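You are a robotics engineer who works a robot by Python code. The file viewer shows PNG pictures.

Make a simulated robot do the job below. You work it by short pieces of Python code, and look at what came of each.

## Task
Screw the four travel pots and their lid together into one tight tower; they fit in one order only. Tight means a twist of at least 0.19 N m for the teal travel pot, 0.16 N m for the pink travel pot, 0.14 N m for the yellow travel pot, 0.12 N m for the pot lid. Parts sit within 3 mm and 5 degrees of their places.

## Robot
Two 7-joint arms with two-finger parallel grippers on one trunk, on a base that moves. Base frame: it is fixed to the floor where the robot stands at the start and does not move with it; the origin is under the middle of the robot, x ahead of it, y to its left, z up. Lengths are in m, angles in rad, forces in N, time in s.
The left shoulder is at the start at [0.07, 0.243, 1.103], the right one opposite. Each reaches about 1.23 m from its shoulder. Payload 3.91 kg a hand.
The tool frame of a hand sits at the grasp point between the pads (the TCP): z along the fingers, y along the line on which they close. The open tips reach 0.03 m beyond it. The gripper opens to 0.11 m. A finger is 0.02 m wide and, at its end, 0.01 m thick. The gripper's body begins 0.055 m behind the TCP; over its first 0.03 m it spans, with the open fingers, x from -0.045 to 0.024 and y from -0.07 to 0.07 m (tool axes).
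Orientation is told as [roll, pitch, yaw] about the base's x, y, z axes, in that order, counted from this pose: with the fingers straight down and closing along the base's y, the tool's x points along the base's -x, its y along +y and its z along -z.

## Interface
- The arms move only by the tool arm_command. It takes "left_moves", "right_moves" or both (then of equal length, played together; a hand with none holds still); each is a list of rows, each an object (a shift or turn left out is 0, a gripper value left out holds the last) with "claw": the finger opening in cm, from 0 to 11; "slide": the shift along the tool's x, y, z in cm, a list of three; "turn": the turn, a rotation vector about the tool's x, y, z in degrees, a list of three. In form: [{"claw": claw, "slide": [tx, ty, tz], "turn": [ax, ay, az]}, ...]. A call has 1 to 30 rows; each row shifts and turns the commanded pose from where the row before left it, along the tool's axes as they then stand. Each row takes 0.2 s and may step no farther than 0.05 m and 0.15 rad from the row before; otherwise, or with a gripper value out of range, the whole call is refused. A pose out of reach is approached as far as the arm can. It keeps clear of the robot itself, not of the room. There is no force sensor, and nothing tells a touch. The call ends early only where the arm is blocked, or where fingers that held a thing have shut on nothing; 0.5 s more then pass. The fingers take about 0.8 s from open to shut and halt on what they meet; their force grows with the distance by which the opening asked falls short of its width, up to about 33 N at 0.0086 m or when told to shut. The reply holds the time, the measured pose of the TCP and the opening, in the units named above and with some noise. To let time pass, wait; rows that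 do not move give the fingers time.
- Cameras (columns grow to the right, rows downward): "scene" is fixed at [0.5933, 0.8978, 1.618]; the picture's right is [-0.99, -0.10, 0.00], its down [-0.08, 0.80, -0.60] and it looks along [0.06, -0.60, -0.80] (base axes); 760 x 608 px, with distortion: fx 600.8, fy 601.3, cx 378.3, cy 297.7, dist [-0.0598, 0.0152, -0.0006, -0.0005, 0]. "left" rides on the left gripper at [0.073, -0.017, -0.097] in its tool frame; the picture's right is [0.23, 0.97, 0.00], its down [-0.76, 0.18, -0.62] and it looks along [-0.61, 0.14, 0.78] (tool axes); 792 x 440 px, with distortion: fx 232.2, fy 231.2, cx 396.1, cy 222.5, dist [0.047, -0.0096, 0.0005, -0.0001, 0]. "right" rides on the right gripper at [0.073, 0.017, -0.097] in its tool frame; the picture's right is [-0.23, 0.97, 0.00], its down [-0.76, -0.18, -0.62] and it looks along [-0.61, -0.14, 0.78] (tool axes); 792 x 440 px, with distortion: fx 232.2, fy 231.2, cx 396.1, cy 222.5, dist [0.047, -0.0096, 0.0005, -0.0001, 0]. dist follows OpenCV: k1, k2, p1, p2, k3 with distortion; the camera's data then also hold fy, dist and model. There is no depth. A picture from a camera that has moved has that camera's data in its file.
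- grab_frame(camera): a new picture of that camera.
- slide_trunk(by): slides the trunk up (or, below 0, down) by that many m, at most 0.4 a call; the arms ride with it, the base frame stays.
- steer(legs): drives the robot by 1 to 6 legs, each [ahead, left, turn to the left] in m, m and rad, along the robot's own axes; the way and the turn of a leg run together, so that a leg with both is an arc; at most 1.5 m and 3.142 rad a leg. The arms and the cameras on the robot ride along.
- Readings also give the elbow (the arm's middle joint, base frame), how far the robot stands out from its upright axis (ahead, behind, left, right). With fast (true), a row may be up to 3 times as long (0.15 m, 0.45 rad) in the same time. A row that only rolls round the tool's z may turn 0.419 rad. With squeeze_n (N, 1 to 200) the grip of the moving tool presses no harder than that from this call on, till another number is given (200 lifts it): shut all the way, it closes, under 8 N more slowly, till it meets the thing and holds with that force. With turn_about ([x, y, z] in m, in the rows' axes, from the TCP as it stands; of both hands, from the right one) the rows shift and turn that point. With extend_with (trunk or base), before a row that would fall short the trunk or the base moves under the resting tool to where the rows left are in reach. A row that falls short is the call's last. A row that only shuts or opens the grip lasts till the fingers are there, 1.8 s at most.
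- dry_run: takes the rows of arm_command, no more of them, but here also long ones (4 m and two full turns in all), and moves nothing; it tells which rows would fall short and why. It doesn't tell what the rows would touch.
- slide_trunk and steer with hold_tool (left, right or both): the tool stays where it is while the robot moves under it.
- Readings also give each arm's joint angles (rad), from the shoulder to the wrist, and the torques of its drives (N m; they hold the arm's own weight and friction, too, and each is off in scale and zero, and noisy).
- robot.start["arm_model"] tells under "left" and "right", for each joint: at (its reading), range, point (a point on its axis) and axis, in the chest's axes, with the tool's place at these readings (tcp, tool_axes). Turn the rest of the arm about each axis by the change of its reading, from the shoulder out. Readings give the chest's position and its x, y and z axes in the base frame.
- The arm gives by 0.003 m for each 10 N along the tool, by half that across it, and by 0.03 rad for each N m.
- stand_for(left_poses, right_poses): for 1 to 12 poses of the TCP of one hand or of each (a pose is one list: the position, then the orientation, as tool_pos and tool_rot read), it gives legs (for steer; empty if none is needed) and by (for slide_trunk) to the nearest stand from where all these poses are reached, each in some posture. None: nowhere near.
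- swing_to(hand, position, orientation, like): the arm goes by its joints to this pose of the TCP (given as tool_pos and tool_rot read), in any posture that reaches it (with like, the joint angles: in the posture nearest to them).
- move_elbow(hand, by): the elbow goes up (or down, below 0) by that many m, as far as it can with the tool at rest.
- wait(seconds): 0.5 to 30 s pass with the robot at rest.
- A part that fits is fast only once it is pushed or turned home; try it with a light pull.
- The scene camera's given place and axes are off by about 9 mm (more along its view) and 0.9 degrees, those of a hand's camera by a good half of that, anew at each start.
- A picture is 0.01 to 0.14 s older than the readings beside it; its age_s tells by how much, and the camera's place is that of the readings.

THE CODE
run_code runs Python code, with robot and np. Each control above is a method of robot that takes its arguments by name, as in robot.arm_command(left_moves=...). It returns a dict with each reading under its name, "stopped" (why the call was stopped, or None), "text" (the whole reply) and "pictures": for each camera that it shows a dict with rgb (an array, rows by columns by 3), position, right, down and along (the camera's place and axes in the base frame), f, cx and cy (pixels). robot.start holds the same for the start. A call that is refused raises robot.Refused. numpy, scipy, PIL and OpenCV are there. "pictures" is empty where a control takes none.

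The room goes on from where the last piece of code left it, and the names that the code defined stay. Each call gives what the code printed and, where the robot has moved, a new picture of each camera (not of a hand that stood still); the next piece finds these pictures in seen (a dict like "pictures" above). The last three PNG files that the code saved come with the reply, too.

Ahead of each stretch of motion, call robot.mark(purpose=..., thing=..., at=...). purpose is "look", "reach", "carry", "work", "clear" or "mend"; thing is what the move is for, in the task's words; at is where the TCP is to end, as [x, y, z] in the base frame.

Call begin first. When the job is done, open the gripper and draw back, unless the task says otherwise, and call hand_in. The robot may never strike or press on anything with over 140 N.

Request:
begin()

```text
The code runs in /workdir/runs/start0.
time_s: 0.0
left_tool_pos: [0.4447, 0.6101, 1.1368]
left_tool_rot: [-0.002, 0.004, -0.001]
left_grip_width: 0.11
left_joint angles: [0.579, 2.138, -0.436, 2.142, 2.075, -1.491, 0.269]
left_joint torques: [8.13, 41.68, 11.85, -9.74, 0.3, -0.21, -0.26]
left_elbow: [-0.0564, 0.708, 1.3572]
right_tool_pos: [0.7396, 0.059, 1.1378]
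right_tool_rot: [-0.002, 0.0, -0.001]
right_grip_width: 0.1099
right_joint angles: [1.625, 0.335, -1.201, 1.653, -1.487, 1.948, -1.798]
right_joint torques: [50.27, 4.13, 17.24, -4.96, -0.19, -0.21, 0.39]
right_elbow: [0.5928, -0.3893, 1.1463]
trunk travel left (down, up): [-0.548, 0.392]
robot x, y, heading: [0.0007, 0.0037, -0.004]
stands out: [0.794, 0.27, 0.804, 0.471]
chest position: [0.009, 0.004, 1.1033]
chest axes: [[1.0, 0.0, -0.007], [0.0, 1.0, -0.0038], [0.007, 0.0038, 1.0]]
at 0 s; pictures: scene, right, left
```

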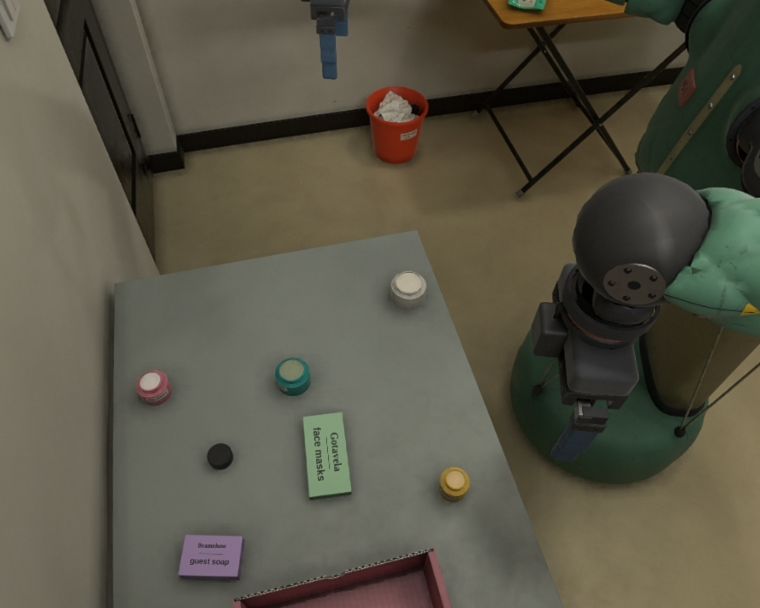

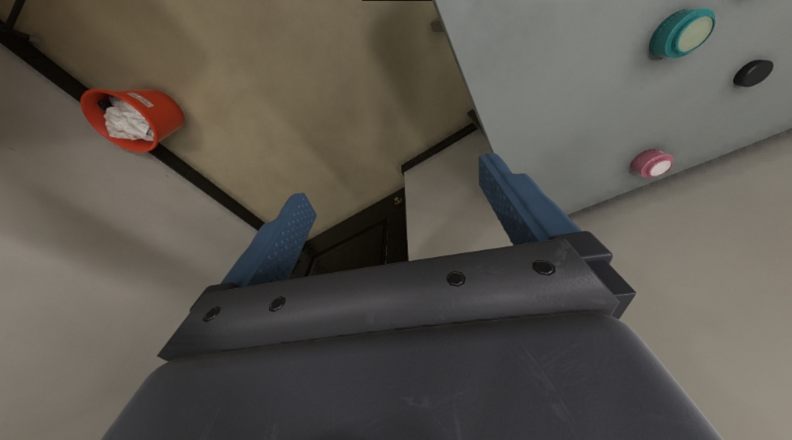

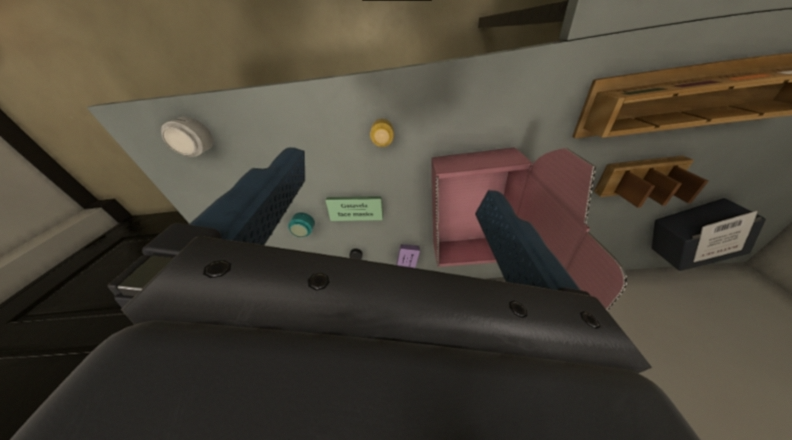

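```python
import cv2, json
from PIL import Image
S=robot.start
print(S.keys())
print(json.dumps(S['arm_model'],default=str)[:4000])
for k,p in S['pictures'].items():
    print(k,{a:(b if a!='rgb' else b.shape) for a,b in p.items()})
def crop(img,c,r=40,s=8):
    x,y=int(c[0]),int(c[1])
    pad=np.pad(img,((r,r),(r,r),(0,0)))
    return cv2.resize(pad[y:y+2*r,x:x+2*r],None,fx=s,fy=s,interpolation=cv2.INTER_CUBIC)
sc=S['pictures']['scene']['rgb']
pts=[(408,289),(293,376),(154,387),(454,483),(220,456)]
ims=[crop(sc,p,30,8) for p in pts]
Image.fromarray(np.vstack([np.hstack(ims[:3]),np.hstack(ims[3:]+[ims[0]*0])])).save('a.png')
```

```text
dict_keys(['stopped', 'text', 'time_s', 'left_tool_pos', 'left_tool_rot', 'left_grip_width', 'left_joint angles', 'left_joint torques', 'left_elbow', 'right_tool_pos', 'right_tool_rot', 'right_grip_width', 'right_joint angles', 'right_joint torques', 'right_elbow', 'trunk travel left (down, up)', 'robot x, y, heading', 'stands out', 'chest position', 'chest axes', 'pictures', 'arm_model'])
{"left": {"at": [0.58015, 2.13803, -0.43598, 2.14169, 2.0752, -1.49034, 0.26896], "range": [[-1.15192, 2.96706], [-0.40143, 2.56563], [-2.56563, 2.56563], [0.03491, 2.51327], [-2.86234, 2.86234], [-2.00713, 2.00713], [-3.00197, 3.00197]], "point": [[0.0623, 0.1516, 0.0018], [0.0623, 0.2383, 0.0021], [0.014, 0.3748, 0.0752], [-0.0634, 0.7018, 0.2534], [0.1, 0.6904, 0.2605], [0.4266, 0.6006, 0.2369], [0.4273, 0.601, 0.1819]], "axis": [[0.0, -1.0, -0.0038], [0.8325, -0.0021, 0.554], [0.2977, -0.8416, -0.4506], [0.0719, 0.4904, -0.8685], [-0.9619, 0.2644, 0.0697], [-0.2657, -0.964, -0.0099], [-0.013, -0.0067, 0.9999]], "slides": [false, false, false, false, false, false, false], "tcp": [0.429, 0.6019, 0.0469], "tool_axes": [[-0.9999, 0.0001, -0.013], [0.0001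, 1.0, 0.0067], [0.013, 0.0067, -0.9999]]}, "right": {"at": [1.62525, 0.3351, -1.20026, 1.65352, -1.48772, 1.94866, -1.79856], "range": [[-1.15192, 2.96706], [-0.40143, 2.56563], [-2.56563, 2.56563], [0.03491, 2.51327], [-2.86234, 2.86234], [-2.00713, 2.00713], [-3.00197, 3.00197]], "point": [[0.0623, -0.1601, 0.0006], [0.0623, -0.2467, 0.0002], [0.2152, -0.3001, 0.0094], [0.5826, -0.3921, 0.0451], [0.6511, -0.2573, 0.1087], [0.7206, 0.0493, 0.2369], [0.7213, 0.0496, 0.1819]], "axis": [[0.0, -1.0, -0.0038], [0.0613, 0.0038, -0.9981], [0.9426, -0.3291, 0.0567], [-0.176, -0.3454, 0.9218], [0.2049, 0.903, 0.3775], [-0.9741, 0.2258, -0.0113], [0.0131, 0.0065, -0.9999]], "slides": [false, false, false, false, false, false, false], "tcp": [0.7231, 0.0505, 0.0469], "tool_axes": [[-0.9999, 0.0, -0.0131], [-0.0001, 1.0, 0.0065], [0.0131, 0.0065, -0.9999]]}}
scene {'position': array([0.5933, 0.8978, 1.618 ]), 'right': array([-0.9947, -0.1032,  0.    ]), 'down': array([-0.0826,  0.796 , -0.5996]), 'along': array([ 0.0619, -0.5964, -0.8003]), 'f': 600.8, 'cx': 378.3, 'cy': 297.7, 'fy': 601.3, 'dist': array([-0.0598,  0.0152, -0.0006, -0.0005,  0.    ]), 'model': 'radial', 'age_s': 0.039, 'rgb': (608, 760, 3)}
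right {'position': array([0.6666, 0.0758, 1.2357]), 'right': array([ 2.276e-01,  9.738e-01, -4.000e-04]), 'down': array([ 0.7624, -0.178 ,  0.6221]), 'along': array([ 0.6057, -0.1418, -0.7829]), 'f': 232.2, 'cx': 396.1, 'cy': 222.5, 'fy': 231.2, 'dist': array([ 0.047 , -0.0096,  0.0005, -0.0001,  0.    ]), 'model': 'radial', 'age_s': 0.023, 'rgb': (440, 792, 3)}
left {'position': array([0.3731, 0.5924, 1.2371]), 'right': array([-0.2272,  0.9739,  0.0013]), 'down': array([0.7622, 0.177 , 0.6226]), 'along': array([ 0.6061,  0.1425, -0.7826]), 'f': 232.2, 'cx': 396.1, 'cy': 222.5, 'fy': 231.2, 'dist': array([ 0.047 , -0.0096,  0.0005, -0.0001,  0.    ]), 'model': 'radial', 'age_s': 0.047, 'rgb': (440, 792, 3)}
at 0 s; pictures: a.png
```

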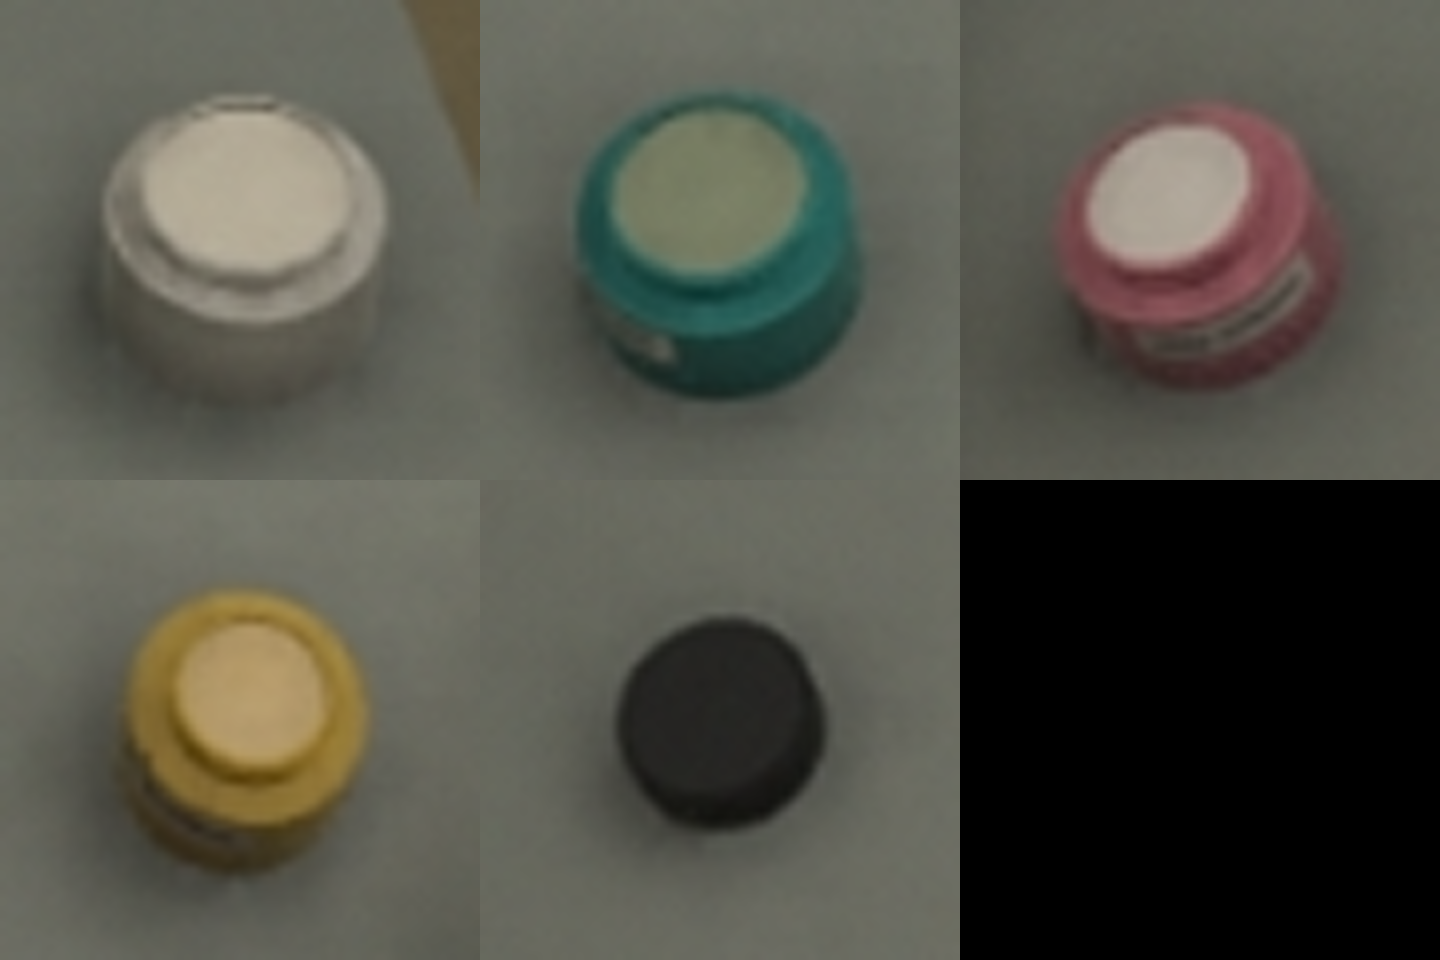

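```python
from scipy.spatial.transform import Rotation as Rot
from scipy.optimize import least_squares
np.set_printoptions(precision=4,suppress=True,linewidth=150)
def grab(cam,n=6):
    ps=[robot.grab_frame(camera=cam)['pictures'][cam] for i in range(n)]
    p=dict(ps[-1]); p['rgb']=np.mean([q['rgb'].astype(float) for q in ps],0).round().astype(np.uint8)
    for k in ['position','right','down','along']:
        p[k]=np.mean([q[k] for q in ps],0)
    return p
def Kof(p): return np.array([[p['f'],0,p['cx']],[0,p['fy'],p['cy']],[0,0,1.]])
def Rof(p):
    M=np.array([p['right'],p['down'],p['along']]).T
    u,s,vt=np.linalg.svd(M); return u@vt
def ray(p,uv):
    n=cv2.undistortPointsIter(np.array([[uv]],float),Kof(p),np.array(p['dist']),None,None,(3,100,1e-9))[0,0]
    d=Rof(p)@np.array([n[0],n[1],1]); return np.array(p['position']),d/np.linalg.norm(d)
def proj(p,X):
    X=np.atleast_2d(X); Xc=(X-p['position'])@Rof(p)
    return cv2.projectPoints(Xc,np.zeros(3),np.zeros(3),Kof(p),np.array(p['dist']))[0][:,0]
def tri(obs):
    A=np.zeros((3,3));b=np.zeros(3)
    for p,uv in obs:
        o,d=ray(p,uv);M=np.eye(3)-np.outer(d,d);A+=M;b+=M@o
    X=np.linalg.solve(A,b)
    return X,[proj(p,X)[0]-uv for p,uv in obs]
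def onz(p,uv,z):
    o,d=ray(p,uv);return o+d*(z-o[2])/d[2]
r=robot.grab_frame(camera='scene');print(r['text'])
P0={c:grab(c,8) for c in ['scene','left','right']}
L=P0['left']['rgb'];R=P0['right']['rgb']
ims=[crop(L,p,30,8) for p in [(186,137),(301,224),(382,134)]]+[crop(R,(683,33),40,6),crop(R,(652,163),30,8),crop(R,(753,73),30,8)]
Image.fromarray(np.vstack([np.hstack(ims[:3]),np.hstack(ims[3:])])).save('a.png')
Image.fromarray(cv2.resize(P0['scene']['rgb'],None,fx=2,fy=2,interpolation=cv2.INTER_CUBIC)).save('b.png')
Image.fromarray(cv2.resize(P0['left']['rgb'],None,fx=2,fy=2,interpolation=cv2.INTER_CUBIC)).save('c.png')
```

```text
taken
at 0 s; pictures: a.png, b.png, c.png
```

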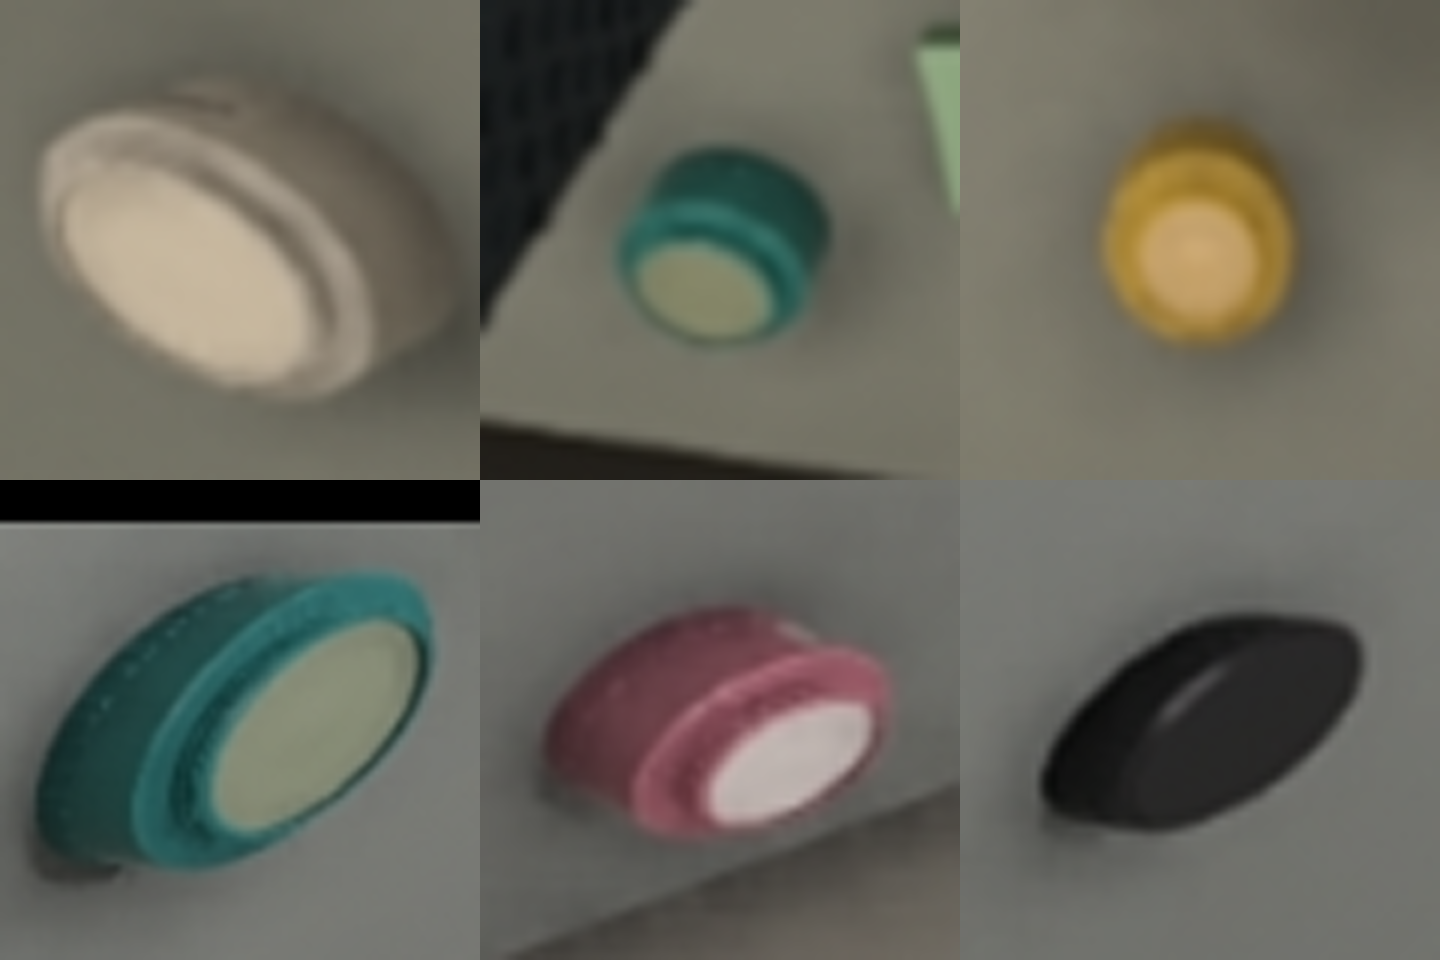

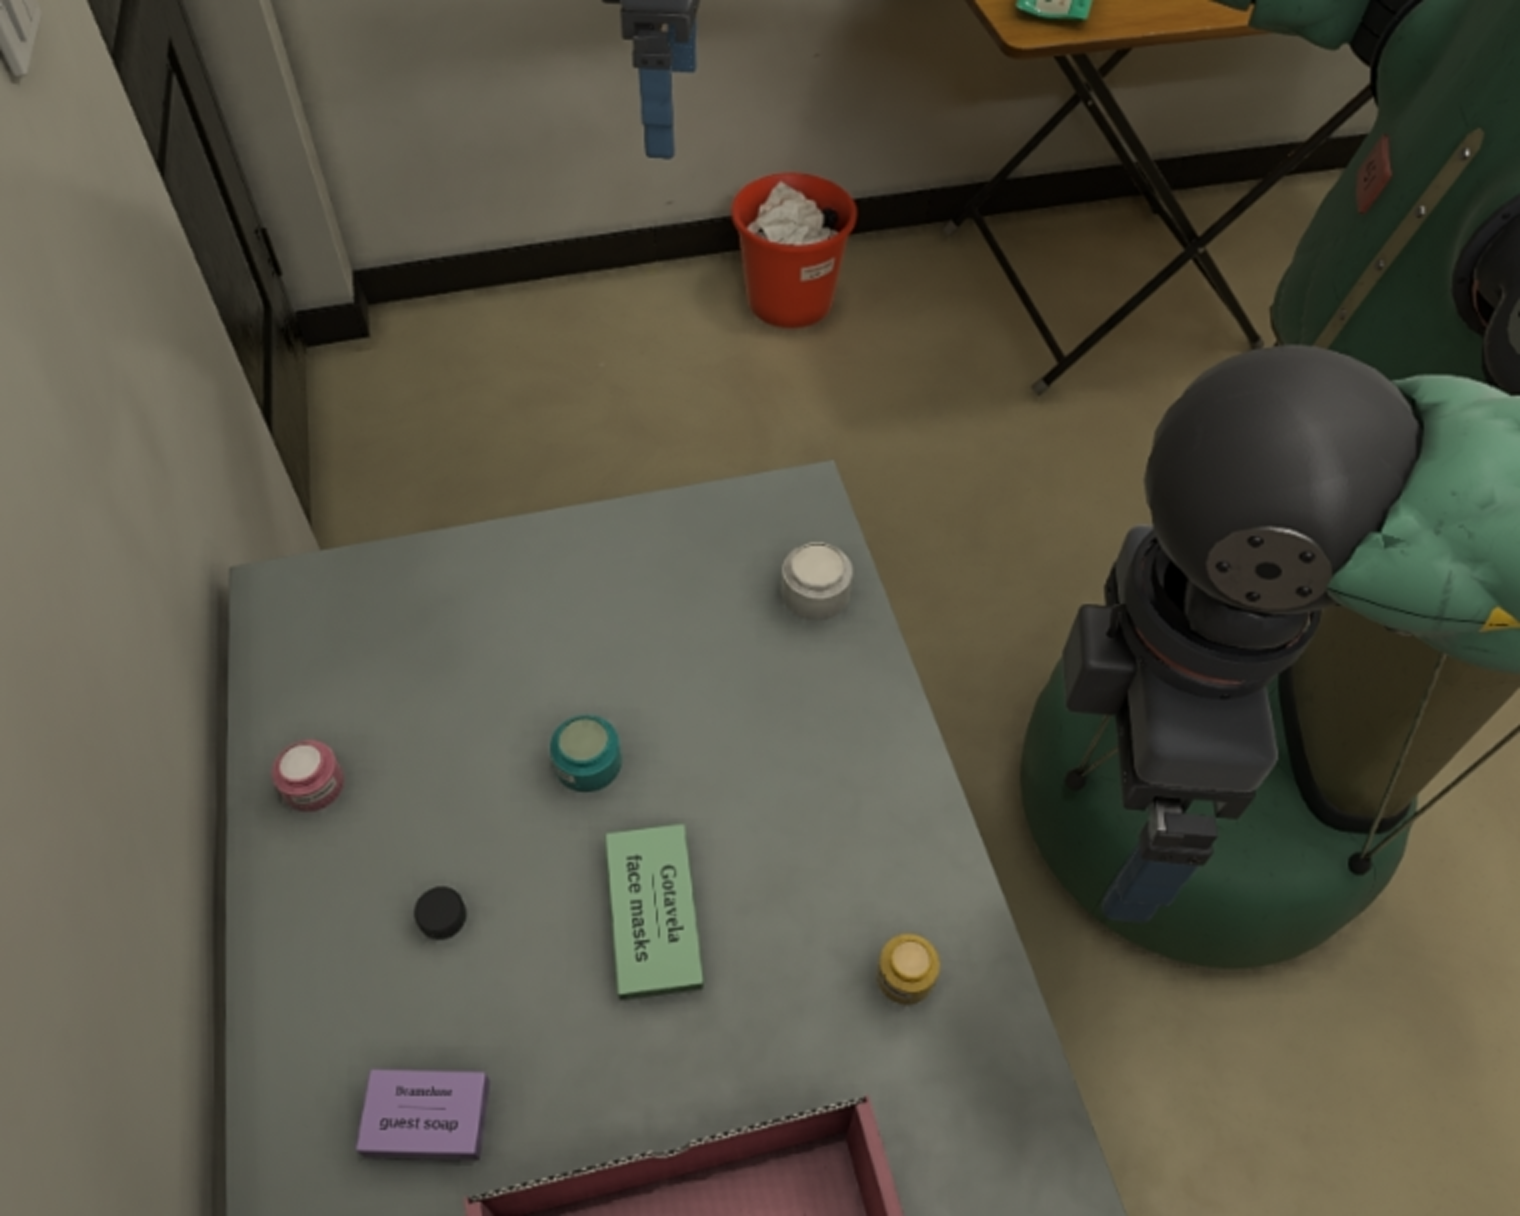

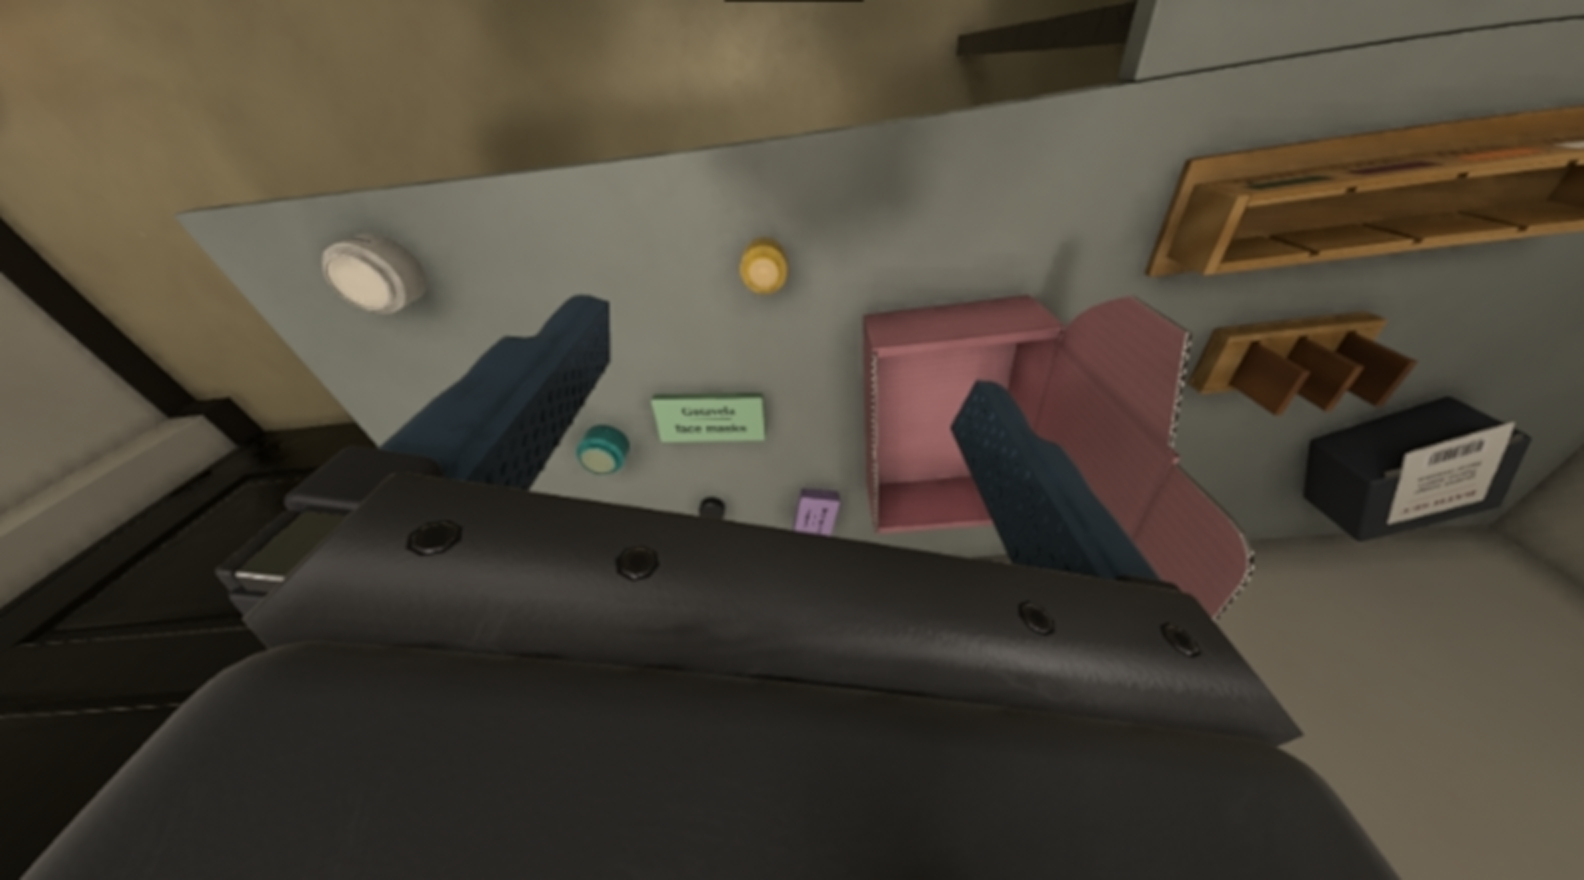

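```python
def cp(c,r,s,xy): return np.array([int(c[0])-r+(xy[0]+.5)/s-.5,int(c[1])-r+(xy[1]+.5)/s-.5])
s_,l_,r_=P0['scene'],P0['left'],P0['right']
obs={
'white':[(s_,cp((408,289),30,8,(246,191))),(l_,cp((186,137),30,8,(188,274)))],
'teal':[(s_,cp((293,376),30,8,(228,191))),(l_,cp((301,224),30,8,(224,289))),(r_,cp((683,33),40,6,(316,244)))],
'pink':[(s_,cp((154,387),30,8,(208,196))),(r_,cp((652,163),30,8,(310,282)))],
'yellow':[(s_,cp((454,483),30,8,(251,215))),(l_,cp((382,134),30,8,(238,259)))],
'lid':[(s_,cp((220,456),30,8,(234,224))),(r_,cp((753,73),30,8,(280,245)))],
'corner':[(s_,(417,230)),(l_,(88,107))],
'box1':[(s_,(303,416.5)),(l_,(330,220.5))],
'box2':[(s_,(342,412.3)),(l_,(326,198))],
'box3':[(s_,(351,492)),(l_,(381,198))],
'box4':[(s_,(309,496.5)),(l_,(382.5,219.5))],
}
for k,o in obs.items():
    X,e=tri(o);print(k,X,np.array(e).round(1).tolist())
```

```text
white [0.608  0.2546 0.8104] [[0.2, -1.6], [2.1, -0.0]]
teal [0.7649 0.4563 0.8273] [[4.5, 0.0], [1.0, 1.2], [-3.3, 4.4]]
pink [0.9738 0.5019 0.8276] [[3.4, 1.6], [-0.4, 3.1]]
yellow [0.5169 0.5971 0.8088] [[1.0, 1.3], [-1.0, 0.7]]
lid [0.847  0.5933 0.8075] [[3.8, 1.1], [-1.1, 4.1]]
corner [0.6008 0.0941 0.7723] [[0.4, -1.5], [2.9, 0.4]]
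box1 [0.7462 0.5164 0.7942] [[0.0, 0.0], [-0.0, 0.0]]
box2 [0.6892 0.5015 0.7869] [[0.3, 1.0], [-0.6, 0.3]]
box3 [0.6591 0.6228 0.7901] [[0.7, 1.3], [-0.8, 0.4]]
box4 [0.7153 0.6372 0.7954] [[0.7, 1.5], [-0.8, 0.4]]
at 0 s; pictures: none, as the robot has not moved
```

```python
zt=0.775
for n,uv in [('front corner',(417,230)),('front edge',(563,606)),('back corner',(115,284)),('back edge',(113,606))]:
    print(n,onz(s_,uv,zt))
for n,uv in [('front corner',(88,107)),('front edge',(565,40))]:
    print(n,onz(l_,uv,zt))
def grid(img,x0,y0,x1,y1,s,step=10,gain=1.):
    im=cv2.resize(img[y0:y1,x0:x1],None,fx=s,fy=s,interpolation=cv2.INTER_CUBIC)
    im=np.clip(255*(im/255.)**(1/gain),0,255).astype(np.uint8).copy()
    for x in range((x0//step+1)*step,x1,step):
        X=int((x-x0+.5)*s);cv2.line(im,(X,0),(X,8),(255,255,0),1);cv2.putText(im,str(x),(X-12,20),0,.4,(255,255,0),1)
        for y in range((y0//step+1)*step,y1,step):
            cv2.circle(im,(X,int((y-y0+.5)*s)),1,(255,255,0),-1)
    for y in range((y0//step+1)*step,y1,step):
        Y=int((y-y0+.5)*s);cv2.line(im,(0,Y),(8,Y),(255,255,0),1);cv2.putText(im,str(y),(10,Y+4),0,.4,(255,255,0),1)
    return im
R0=np.diag([-1.,1,-1])
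def Rtool(rpy): return Rot.from_euler('xyz',rpy).as_matrix()@R0
def rpy_of(Rm): return Rot.from_matrix(Rm@R0.T).as_euler('xyz')
def pose(st,h): return np.array(st[h+'_tool_pos']),Rtool(st[h+'_tool_rot'])
def tips(w): return np.array([[sx*.01,sy*(w/2+t),.03] for sy in(-1,1) for sx in(-1,1) for t in (0,.01)])
def draw(im,uv,x0,y0,s,col=(255,0,0),r=2):
    for u,v in uv:
        if abs(u)<5000 and abs(v)<5000: cv2.circle(im,(int((u-x0+.5)*s),int((v-y0+.5)*s)),r,col,-1)
    return im
out=[]
for cam,h,box in [('scene','right',(300,20,360,90)),('scene','left',(540,400,600,470)),('left','left',(260,135,320,205)),('left','left',(465,180,525,250)),('right','right',(270,180,330,250)),('right','right',(465,140,525,210))]:
    p,Rm=pose(S,h);X=p+tips(.11)@Rm.T
    im=grid(P0[cam]['rgb'],*box,8,gain=1.6);out.append(draw(im,proj(P0[cam],X),box[0],box[1],8))
Image.fromarray(np.vstack([np.hstack(out[:3]),np.hstack(out[3:])])).save('a.png')
Image.fromarray(grid(P0['scene']['rgb'],500,150,760,480,4,20,1.6)).save('b.png')
```

```text
front corner [0.6014 0.1008 0.775 ]
front edge [0.3709 0.7377 0.775 ]
back corner [1.1338 0.288  0.775 ]
back edge [0.9475 0.7991 0.775 ]
front corner [0.5999 0.0926 0.775 ]
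front edge [0.3242 0.8465 0.775 ]
at 0 s; pictures: a.png, b.png
```

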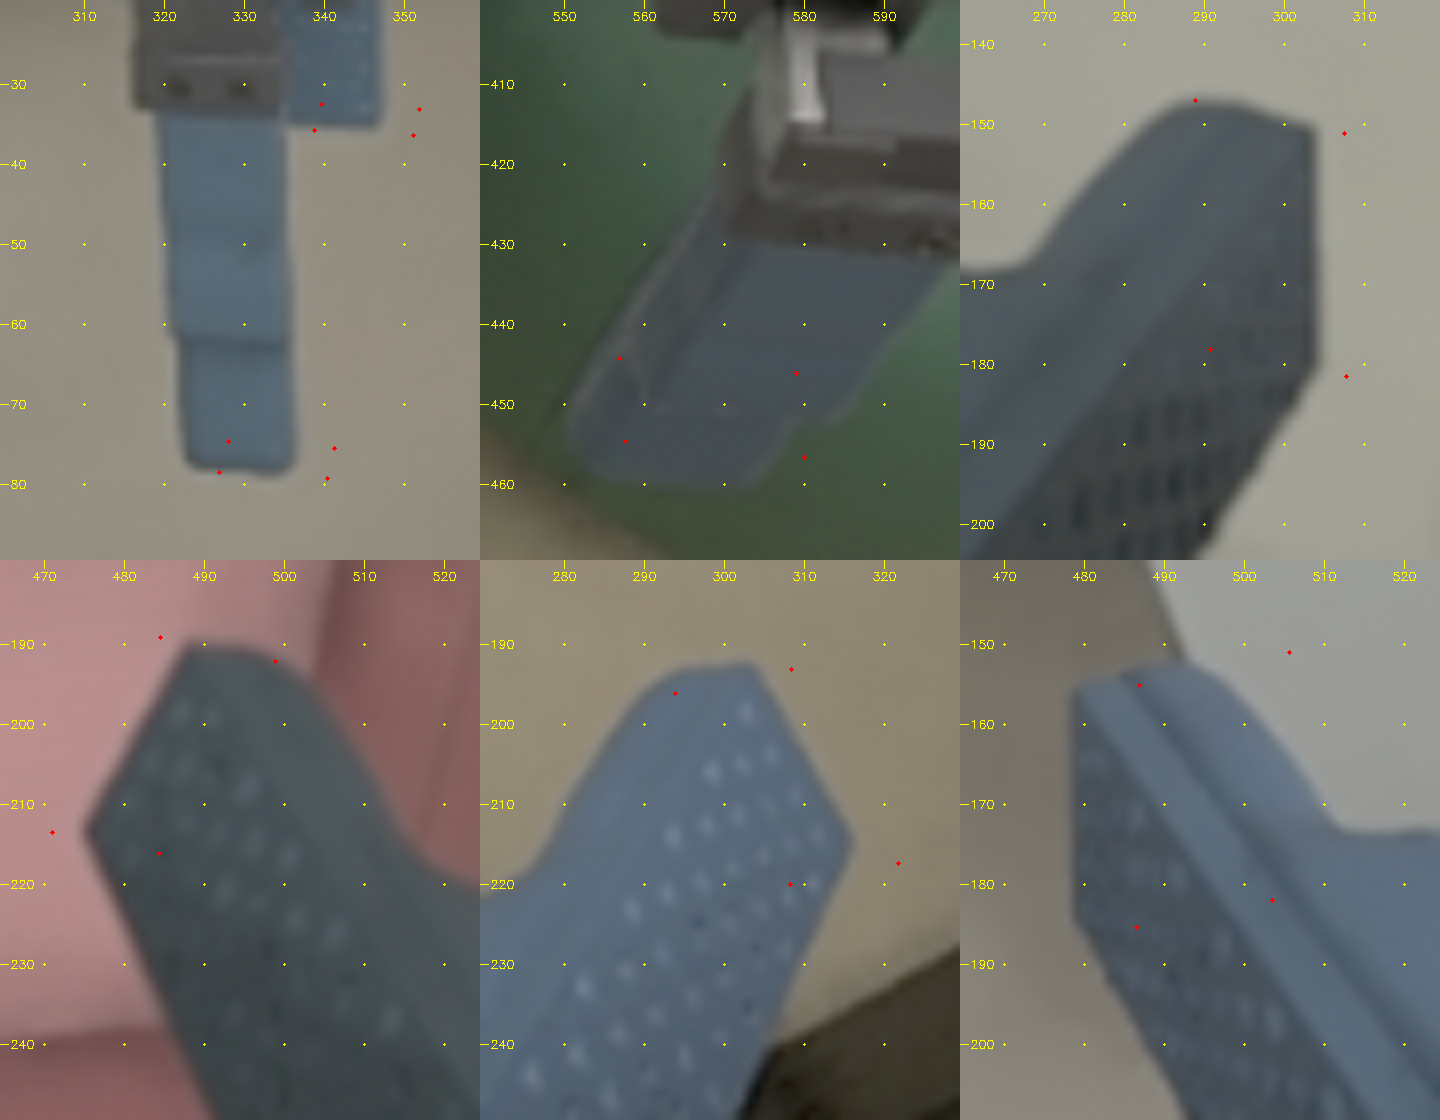

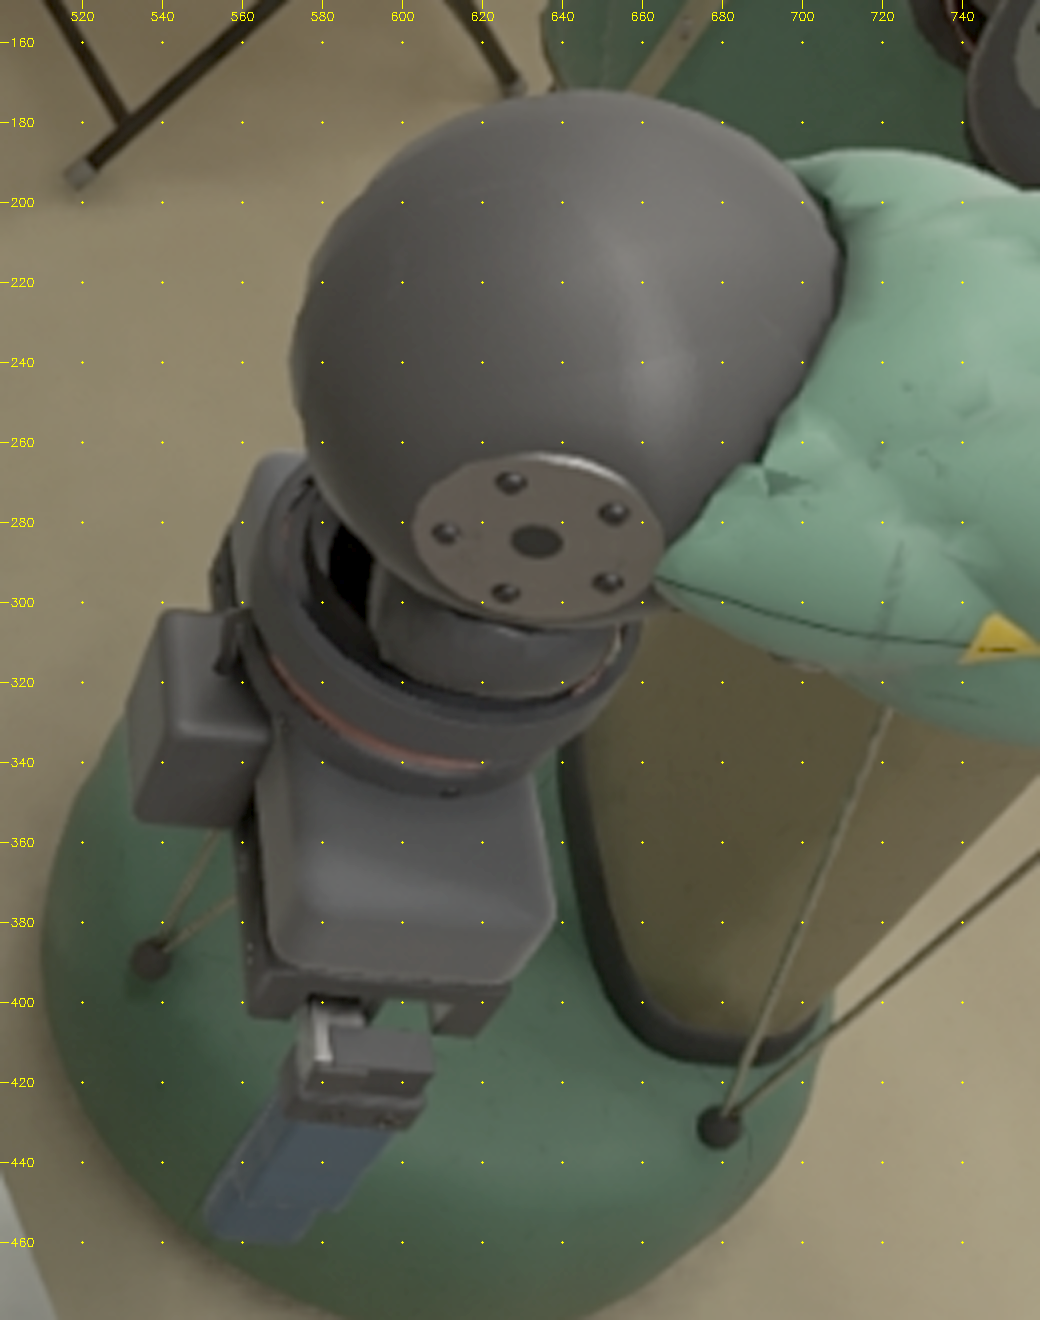

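```python
AM=S['arm_model']
def fk(h,q,st):
    m=AM[h];Rm=np.eye(3);t=np.zeros(3);pts=[];axs=[]
    for i in range(7):
        a=np.array(m['axis'][i]);a/=np.linalg.norm(a);p=np.array(m['point'][i])
        pts.append(Rm@p+t);axs.append(Rm@a)
        Ri=Rot.from_rotvec(a*(q[i]-m['at'][i])).as_matrix()
        t=Rm@(p-Ri@p)+t;Rm=Rm@Ri
    C=np.array(st['chest axes']).T;c=np.array(st['chest position'])
    return c+C@(Rm@np.array(m['tcp'])+t),C@Rm@np.array(m['tool_axes']).T,c+np.array(pts)@C.T,np.array(axs)@C.T
for h in['left','right']:
    p,Rm,pts_,_=fk(h,S[h+'_joint angles'],S);print(p,rpy_of(Rm),pts_[3])
def ik(h,p,Rm,q0,st,w=0.002):
    rg=np.array(AM[h]['range']);q0=np.clip(q0,rg[:,0]+1e-3,rg[:,1]-1e-3)
    def f(q):
        a,b,_,_=fk(h,q,st);return np.r_[a-p,.3*Rot.from_matrix(b@Rm.T).as_rotvec(),w*(q-q0)]
    r=least_squares(f,q0,bounds=(rg[:,0],rg[:,1]));return r.x,np.linalg.norm(r.fun[:6])
def Rside(yaw,tilt,up=1):
    z=np.array([np.cos(yaw)*np.cos(tilt),np.sin(yaw)*np.cos(tilt),-np.sin(tilt)])
    x=up*np.array([np.cos(yaw)*np.sin(tilt),np.sin(yaw)*np.sin(tilt),np.cos(tilt)])
    return np.array([x,np.cross(z,x),z]).T
def Rdown(yaw): return Rtool([0,0,yaw])
D=np.radians
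rng=np.random.default_rng(0)
for up in (1,-1):
    Rm=Rside(D(20),D(5),up);print('up',up,rpy_of(Rm))
    for i in range(6):
        q0=np.array(S['right_joint angles'])+(rng.normal(size=7)*[.2,.2,.2,.2,1.5,1.5,1.5] if i else 0)
        q,e=ik('right',np.array([.594,.25,.79]),Rm,q0,S);print(q,round(e,4),fk('right',q,S)[2][3])
for n,p in [('teal',(.765,.456,.815)),('pink',(.974,.502,.815)),('yellow',(.517,.597,.815)),('lid',(.847,.593,.81)),('tower',(.608,.255,.85)),('tower',(.608,.255,.95))]:
    q,e=ik('left',np.array(p),Rdown(0),np.array(S['left_joint angles']),S);print(n,q,round(e,4),fk('left',q,S)[2][3])
```

```text
[0.4382 0.606  1.1444] [ 0.0033 -0.0041 -0.0004] [-0.0523  0.7068  1.3546]
[0.7325 0.0548 1.1444] [ 0.0029 -0.0049 -0.0007] [ 0.5919 -0.3879  1.1457]
up 1 [ 0.      1.4835 -2.7925]
[-0.2818 -0.4014 -0.5217  1.9985 -2.8623  0.342  -0.7413] 0.0772 [-0.0343 -0.0144  0.6239]
[ 1.9369 -0.4014 -2.4806  2.0014 -2.8623  1.6593  2.6914] 0.0022 [ 0.5384 -0.0104  1.2517]
[ 0.9095  0.1891 -1.6162  2.0012 -0.5605 -1.4503 -1.6972] 0.0 [ 0.4949 -0.308   0.7722]
[ 0.0547 -0.1237 -0.866   2.0009 -0.7703 -0.802  -2.542 ] 0.0001 [ 0.1244 -0.1479  0.573 ]
[ 2.1196 -0.4014 -2.5656  2.1267 -2.8623  1.4974 -3.002 ] 0.146 [ 0.5056 -0.0128  1.333 ]
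[-0.2818 -0.4014 -0.5217  1.9985 -2.8623  0.3421 -0.7413] 0.0772 [-0.0343 -0.0144  0.6239]
up -1 [ 0.     -1.4835  0.3491]
[ 1.9369 -0.4014 -2.4807  2.0014 -2.8623  1.6593 -0.45  ] 0.0022 [ 0.5384 -0.0104  1.2517]
[ 0.584   0.1566 -1.324   2.0011 -0.6942 -1.2453  1.1572] 0.0 [ 0.3764 -0.2915  0.6586]
[ 0.0604 -0.1188 -0.8706  2.001  -0.7709 -0.8074  0.6073] 0.0001 [ 0.1273 -0.1505  0.5728]
[ 1.9369 -0.4014 -2.4807  2.0015 -2.8623  1.6591 -0.4499] 0.0022 [ 0.5384 -0.0104  1.2517]
[ 0.4491  0.1142 -1.2043  2.001  -0.7349 -1.1464  1.0351] 0.0 [ 0.3182 -0.2699  0.6222]
[ 0.5657  0.1516 -1.3076  2.0011  2.4414  1.2326 -2.001 ] 0.0 [ 0.3688 -0.289   0.6533]
teal [ 0.9286  1.0306 -0.8928  1.7277  1.2751 -1.7203  0.5652] 0.0 [0.3278 0.6912 0.9413]
pink [ 1.2279  0.7224 -1.0759  1.0182  1.2155 -1.6526  0.2172] 0.0 [0.4796 0.5754 0.977 ]
yellow [ 0.3303  1.7182 -0.6364  2.1111  1.5364 -1.2402  0.4765] 0.0 [0.0808 0.7804 1.1683]
lid [ 1.0319  0.9976 -0.9302  1.3537  1.2563 -1.6743  0.2473] 0.0 [0.3558 0.6806 0.9598]
tower [ 0.9039  0.9505 -0.9176  2.1966  1.3124 -1.8479  1.0853] 0.0 [0.351  0.6652 0.9125]
tower [-0.572   2.5656  0.363   2.2025  2.1044 -0.8043  0.8946] 0.0 [0.3499 0.5257 1.4727]
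at 0 s; pictures: none, as the robot has not moved
```

```python
nT=np.array([np.cos(D(20)),np.sin(D(20)),0])
Rh=Rside(D(20),D(6))
pre=np.array([.608,.2546,.845])-.115*nT
q0=np.array(S['right_joint angles'])
q1,e=ik('right',pre,Rh,np.array([.8,.19,-1.55,2.0,-.6,-1.4,-1.75]),S);print(q1,e)
for t in np.linspace(0,1,11):
    p,Rm,pt,_=fk('right',q0+(q1-q0)*t,S);print(round(t,1),p,Rm[:,2],pt[3],pt[5])
def rows_from(p0,Ra,poses,claws=None):
    rows=[];p=np.array(p0);Rc=Ra
    for i,(pn,Rn) in enumerate(poses):
        row={'slide':(100*Rc.T@(pn-p)).tolist(),'turn':np.degrees(Rot.from_matrix(Rc.T@Rn).as_rotvec()).tolist()}
        if claws is not None and claws[i] is not None: row['claw']=float(claws[i])
        rows.append(row);p=np.array(pn);Rc=Rn
    return rows
pl,Rl=pose(S,'left')
r=robot.dry_run(left_moves=rows_from(pl,Rl,[(np.array([.765,.456,.92]),Rdown(0)),(np.array([.765,.456,.815]),Rdown(0)),(np.array([.765,.456,.9]),Rdown(0)),(np.array([.608,.255,.9]),Rdown(1.6)),(np.array([.608,.255,.85]),Rdown(1.6))]))
print(r['text']);print(r.keys())
```

```text
[ 0.7993  0.1971 -1.5629  2.2332 -0.6104 -1.5965 -1.8928] 5.234712510668031e-06
0.0 [0.7325 0.0548 1.1444] [ 0.0049  0.0029 -1.    ] [ 0.5919 -0.3879  1.1457] [0.7316 0.0543 1.3344]
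0.1 [0.6997 0.1383 1.0821] [-0.0962  0.3168 -0.9436] [ 0.5957 -0.3802  1.1013] [0.7179 0.0781 1.2614]
0.2 [0.6549 0.2118 1.0445] [-0.2152  0.594  -0.7752] [ 0.5955 -0.3726  1.0565] [0.6957 0.0989 1.1919]
0.3 [0.6097 0.2696 1.029 ] [-0.2947  0.8051 -0.5148] [ 0.5913 -0.365   1.0118] [0.6657 0.1166 1.1269]
0.4 [0.5741 0.3088 1.0278] [-0.2871  0.935  -0.2084] [ 0.5832 -0.3573  0.9675] [0.6287 0.1311 1.0675]
0.5 [0.5534 0.329  1.0301] [-0.1697  0.9821  0.0822] [ 0.5713 -0.3498  0.924 ] [0.5857 0.1424 1.0146]
0.6 [0.5469 0.3319 1.0247] [0.0479 0.9546 0.2942] [ 0.5555 -0.3422  0.8815] [0.5378 0.1505 0.9689]
0.7 [0.5481 0.3197 1.0033] [0.3257 0.8652 0.3813] [ 0.536  -0.3347  0.8405] [0.4863 0.1553 0.9308]
0.8 [0.5471 0.295  0.9629] [0.6042 0.7268 0.3268] [ 0.513  -0.3272  0.8013] [0.4323 0.1568 0.9008]
0.9 [0.5335 0.2597 0.9071] [0.8223 0.5494 0.1486] [ 0.4865 -0.3197  0.7641] [0.3773 0.1553 0.8789]
1.0 [0.4999 0.2153 0.845 ] [ 0.9346  0.3402 -0.1045] [ 0.4568 -0.3122  0.7294] [0.3224 0.1506 0.8649]
every row is in reach
dict_keys(['stopped', 'text', 'every row is in reach', 'pictures'])
at 0 s; pictures: scene
```

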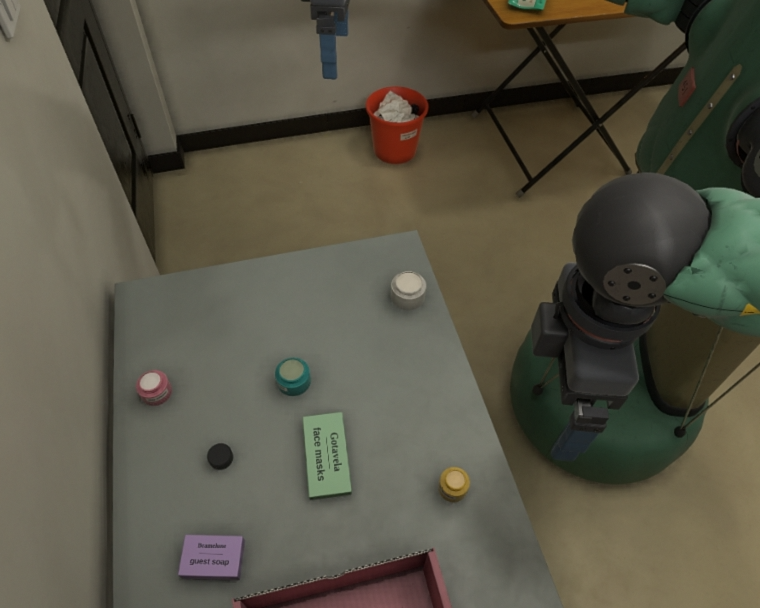

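```python
VIEWS=[]
def keep(cam,st,tag,n=6):
    p=grab(cam,n);p['cam']=cam;p['tag']=tag;p['st']={k:v for k,v in st.items() if k!='pictures'};VIEWS.append(p);return p
for c in P0:
    P0[c].update(cam=c,tag='start',st={k:v for k,v in S.items() if k!='pictures'});VIEWS.append(P0[c])
pre=np.array([.608,.2546,.84])-.10*nT
robot.mark(purpose='reach',thing='white travel pot',at=pre.tolist())
st=robot.swing_to(hand='right',position=pre.tolist(),orientation=rpy_of(Rh).tolist(),like=q1.tolist())
print(st['text'])
a=keep('right',st,'rpre');b=keep('scene',st,'rpre');c=keep('left',st,'rpre')
print(pose(st,'right')[1],Rh)
```

```text
time_s: 7.0
left_tool_pos: [0.4447, 0.6103, 1.1366]
left_tool_rot: [-0.002, 0.004, -0.001]
left_grip_width: 0.11
left_joint angles: [0.571, 2.138, -0.431, 2.14, 2.075, -1.489, 0.271]
left_joint torques: [9.26, 43.53, 12.64, -9.6, 0.3, -0.28, -0.26]
left_elbow: [-0.0524, 0.7063, 1.3543]
right_tool_pos: [0.5134, 0.2197, 0.8393]
right_tool_rot: [-0.025, 1.465, -2.821]
right_grip_width: 0.1099
right_joint angles: [1.073, 0.178, -1.761, 2.22, -0.466, -1.724, -1.635]
right_joint torques: [35.17, -0.25, 13.93, 4.88, -1.23, -0.2, 0.43]
right_elbow: [0.5404, -0.3027, 0.8416]
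trunk travel left (down, up): [-0.548, 0.392]
robot x, y, heading: [0.0007, 0.0037, -0.004]
stands out: [0.644, 0.27, 0.806, 0.388]
chest position: [0.0066, 0.005, 1.104]
chest axes: [[1.0, 0.0, -0.0055], [0.0, 1.0, -0.0046], [0.0055, 0.0046, 1.0]]
[[ 0.1002  0.3386  0.9356]
 [ 0.0333 -0.9409  0.337 ]
 [ 0.9944 -0.0026 -0.1056]] [[ 0.0982  0.342   0.9345]
 [ 0.0358 -0.9397  0.3401]
 [ 0.9945  0.     -0.1045]]
at 7 s; pictures: scene, right
```

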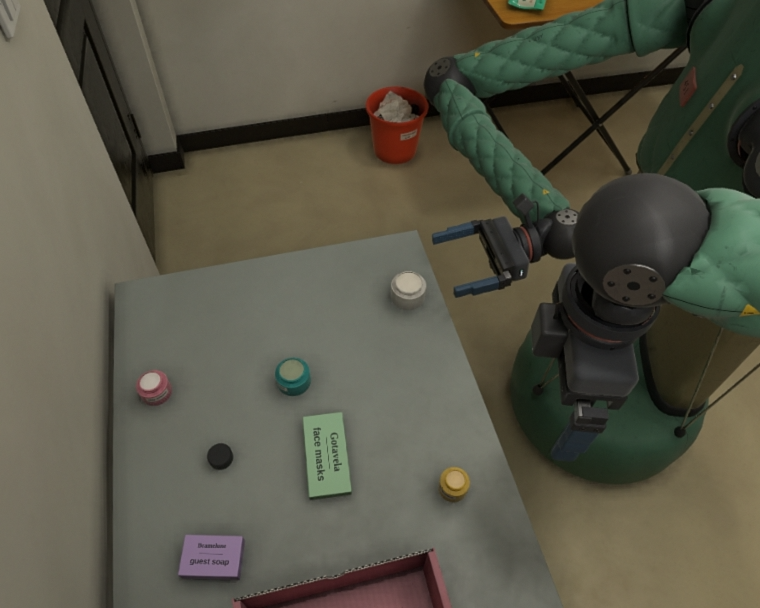

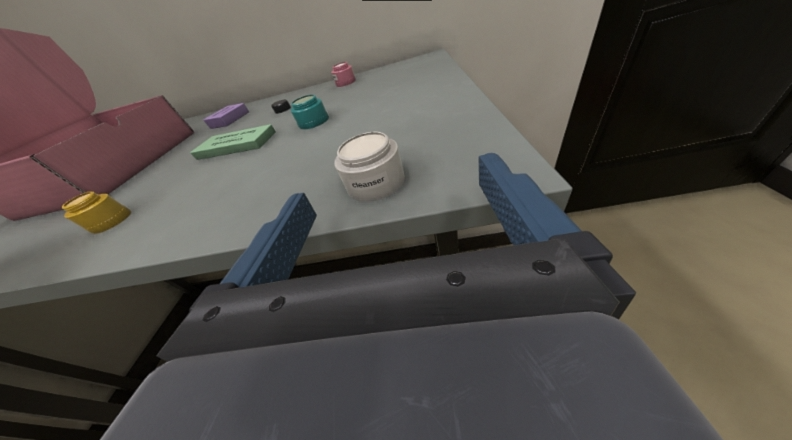

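```python
Image.fromarray(grid(a['rgb'],320,115,420,210,12,10,1.1)).save('a.png')
Image.fromarray(grid(a['rgb'],180,50,370,170,8,10,1.3)).save('b.png')
Image.fromarray(grid(b['rgb'],380,185,580,320,7,10,1.6)).save('c.png')
```

```text
at 7 s; pictures: a.png, b.png, c.png
```

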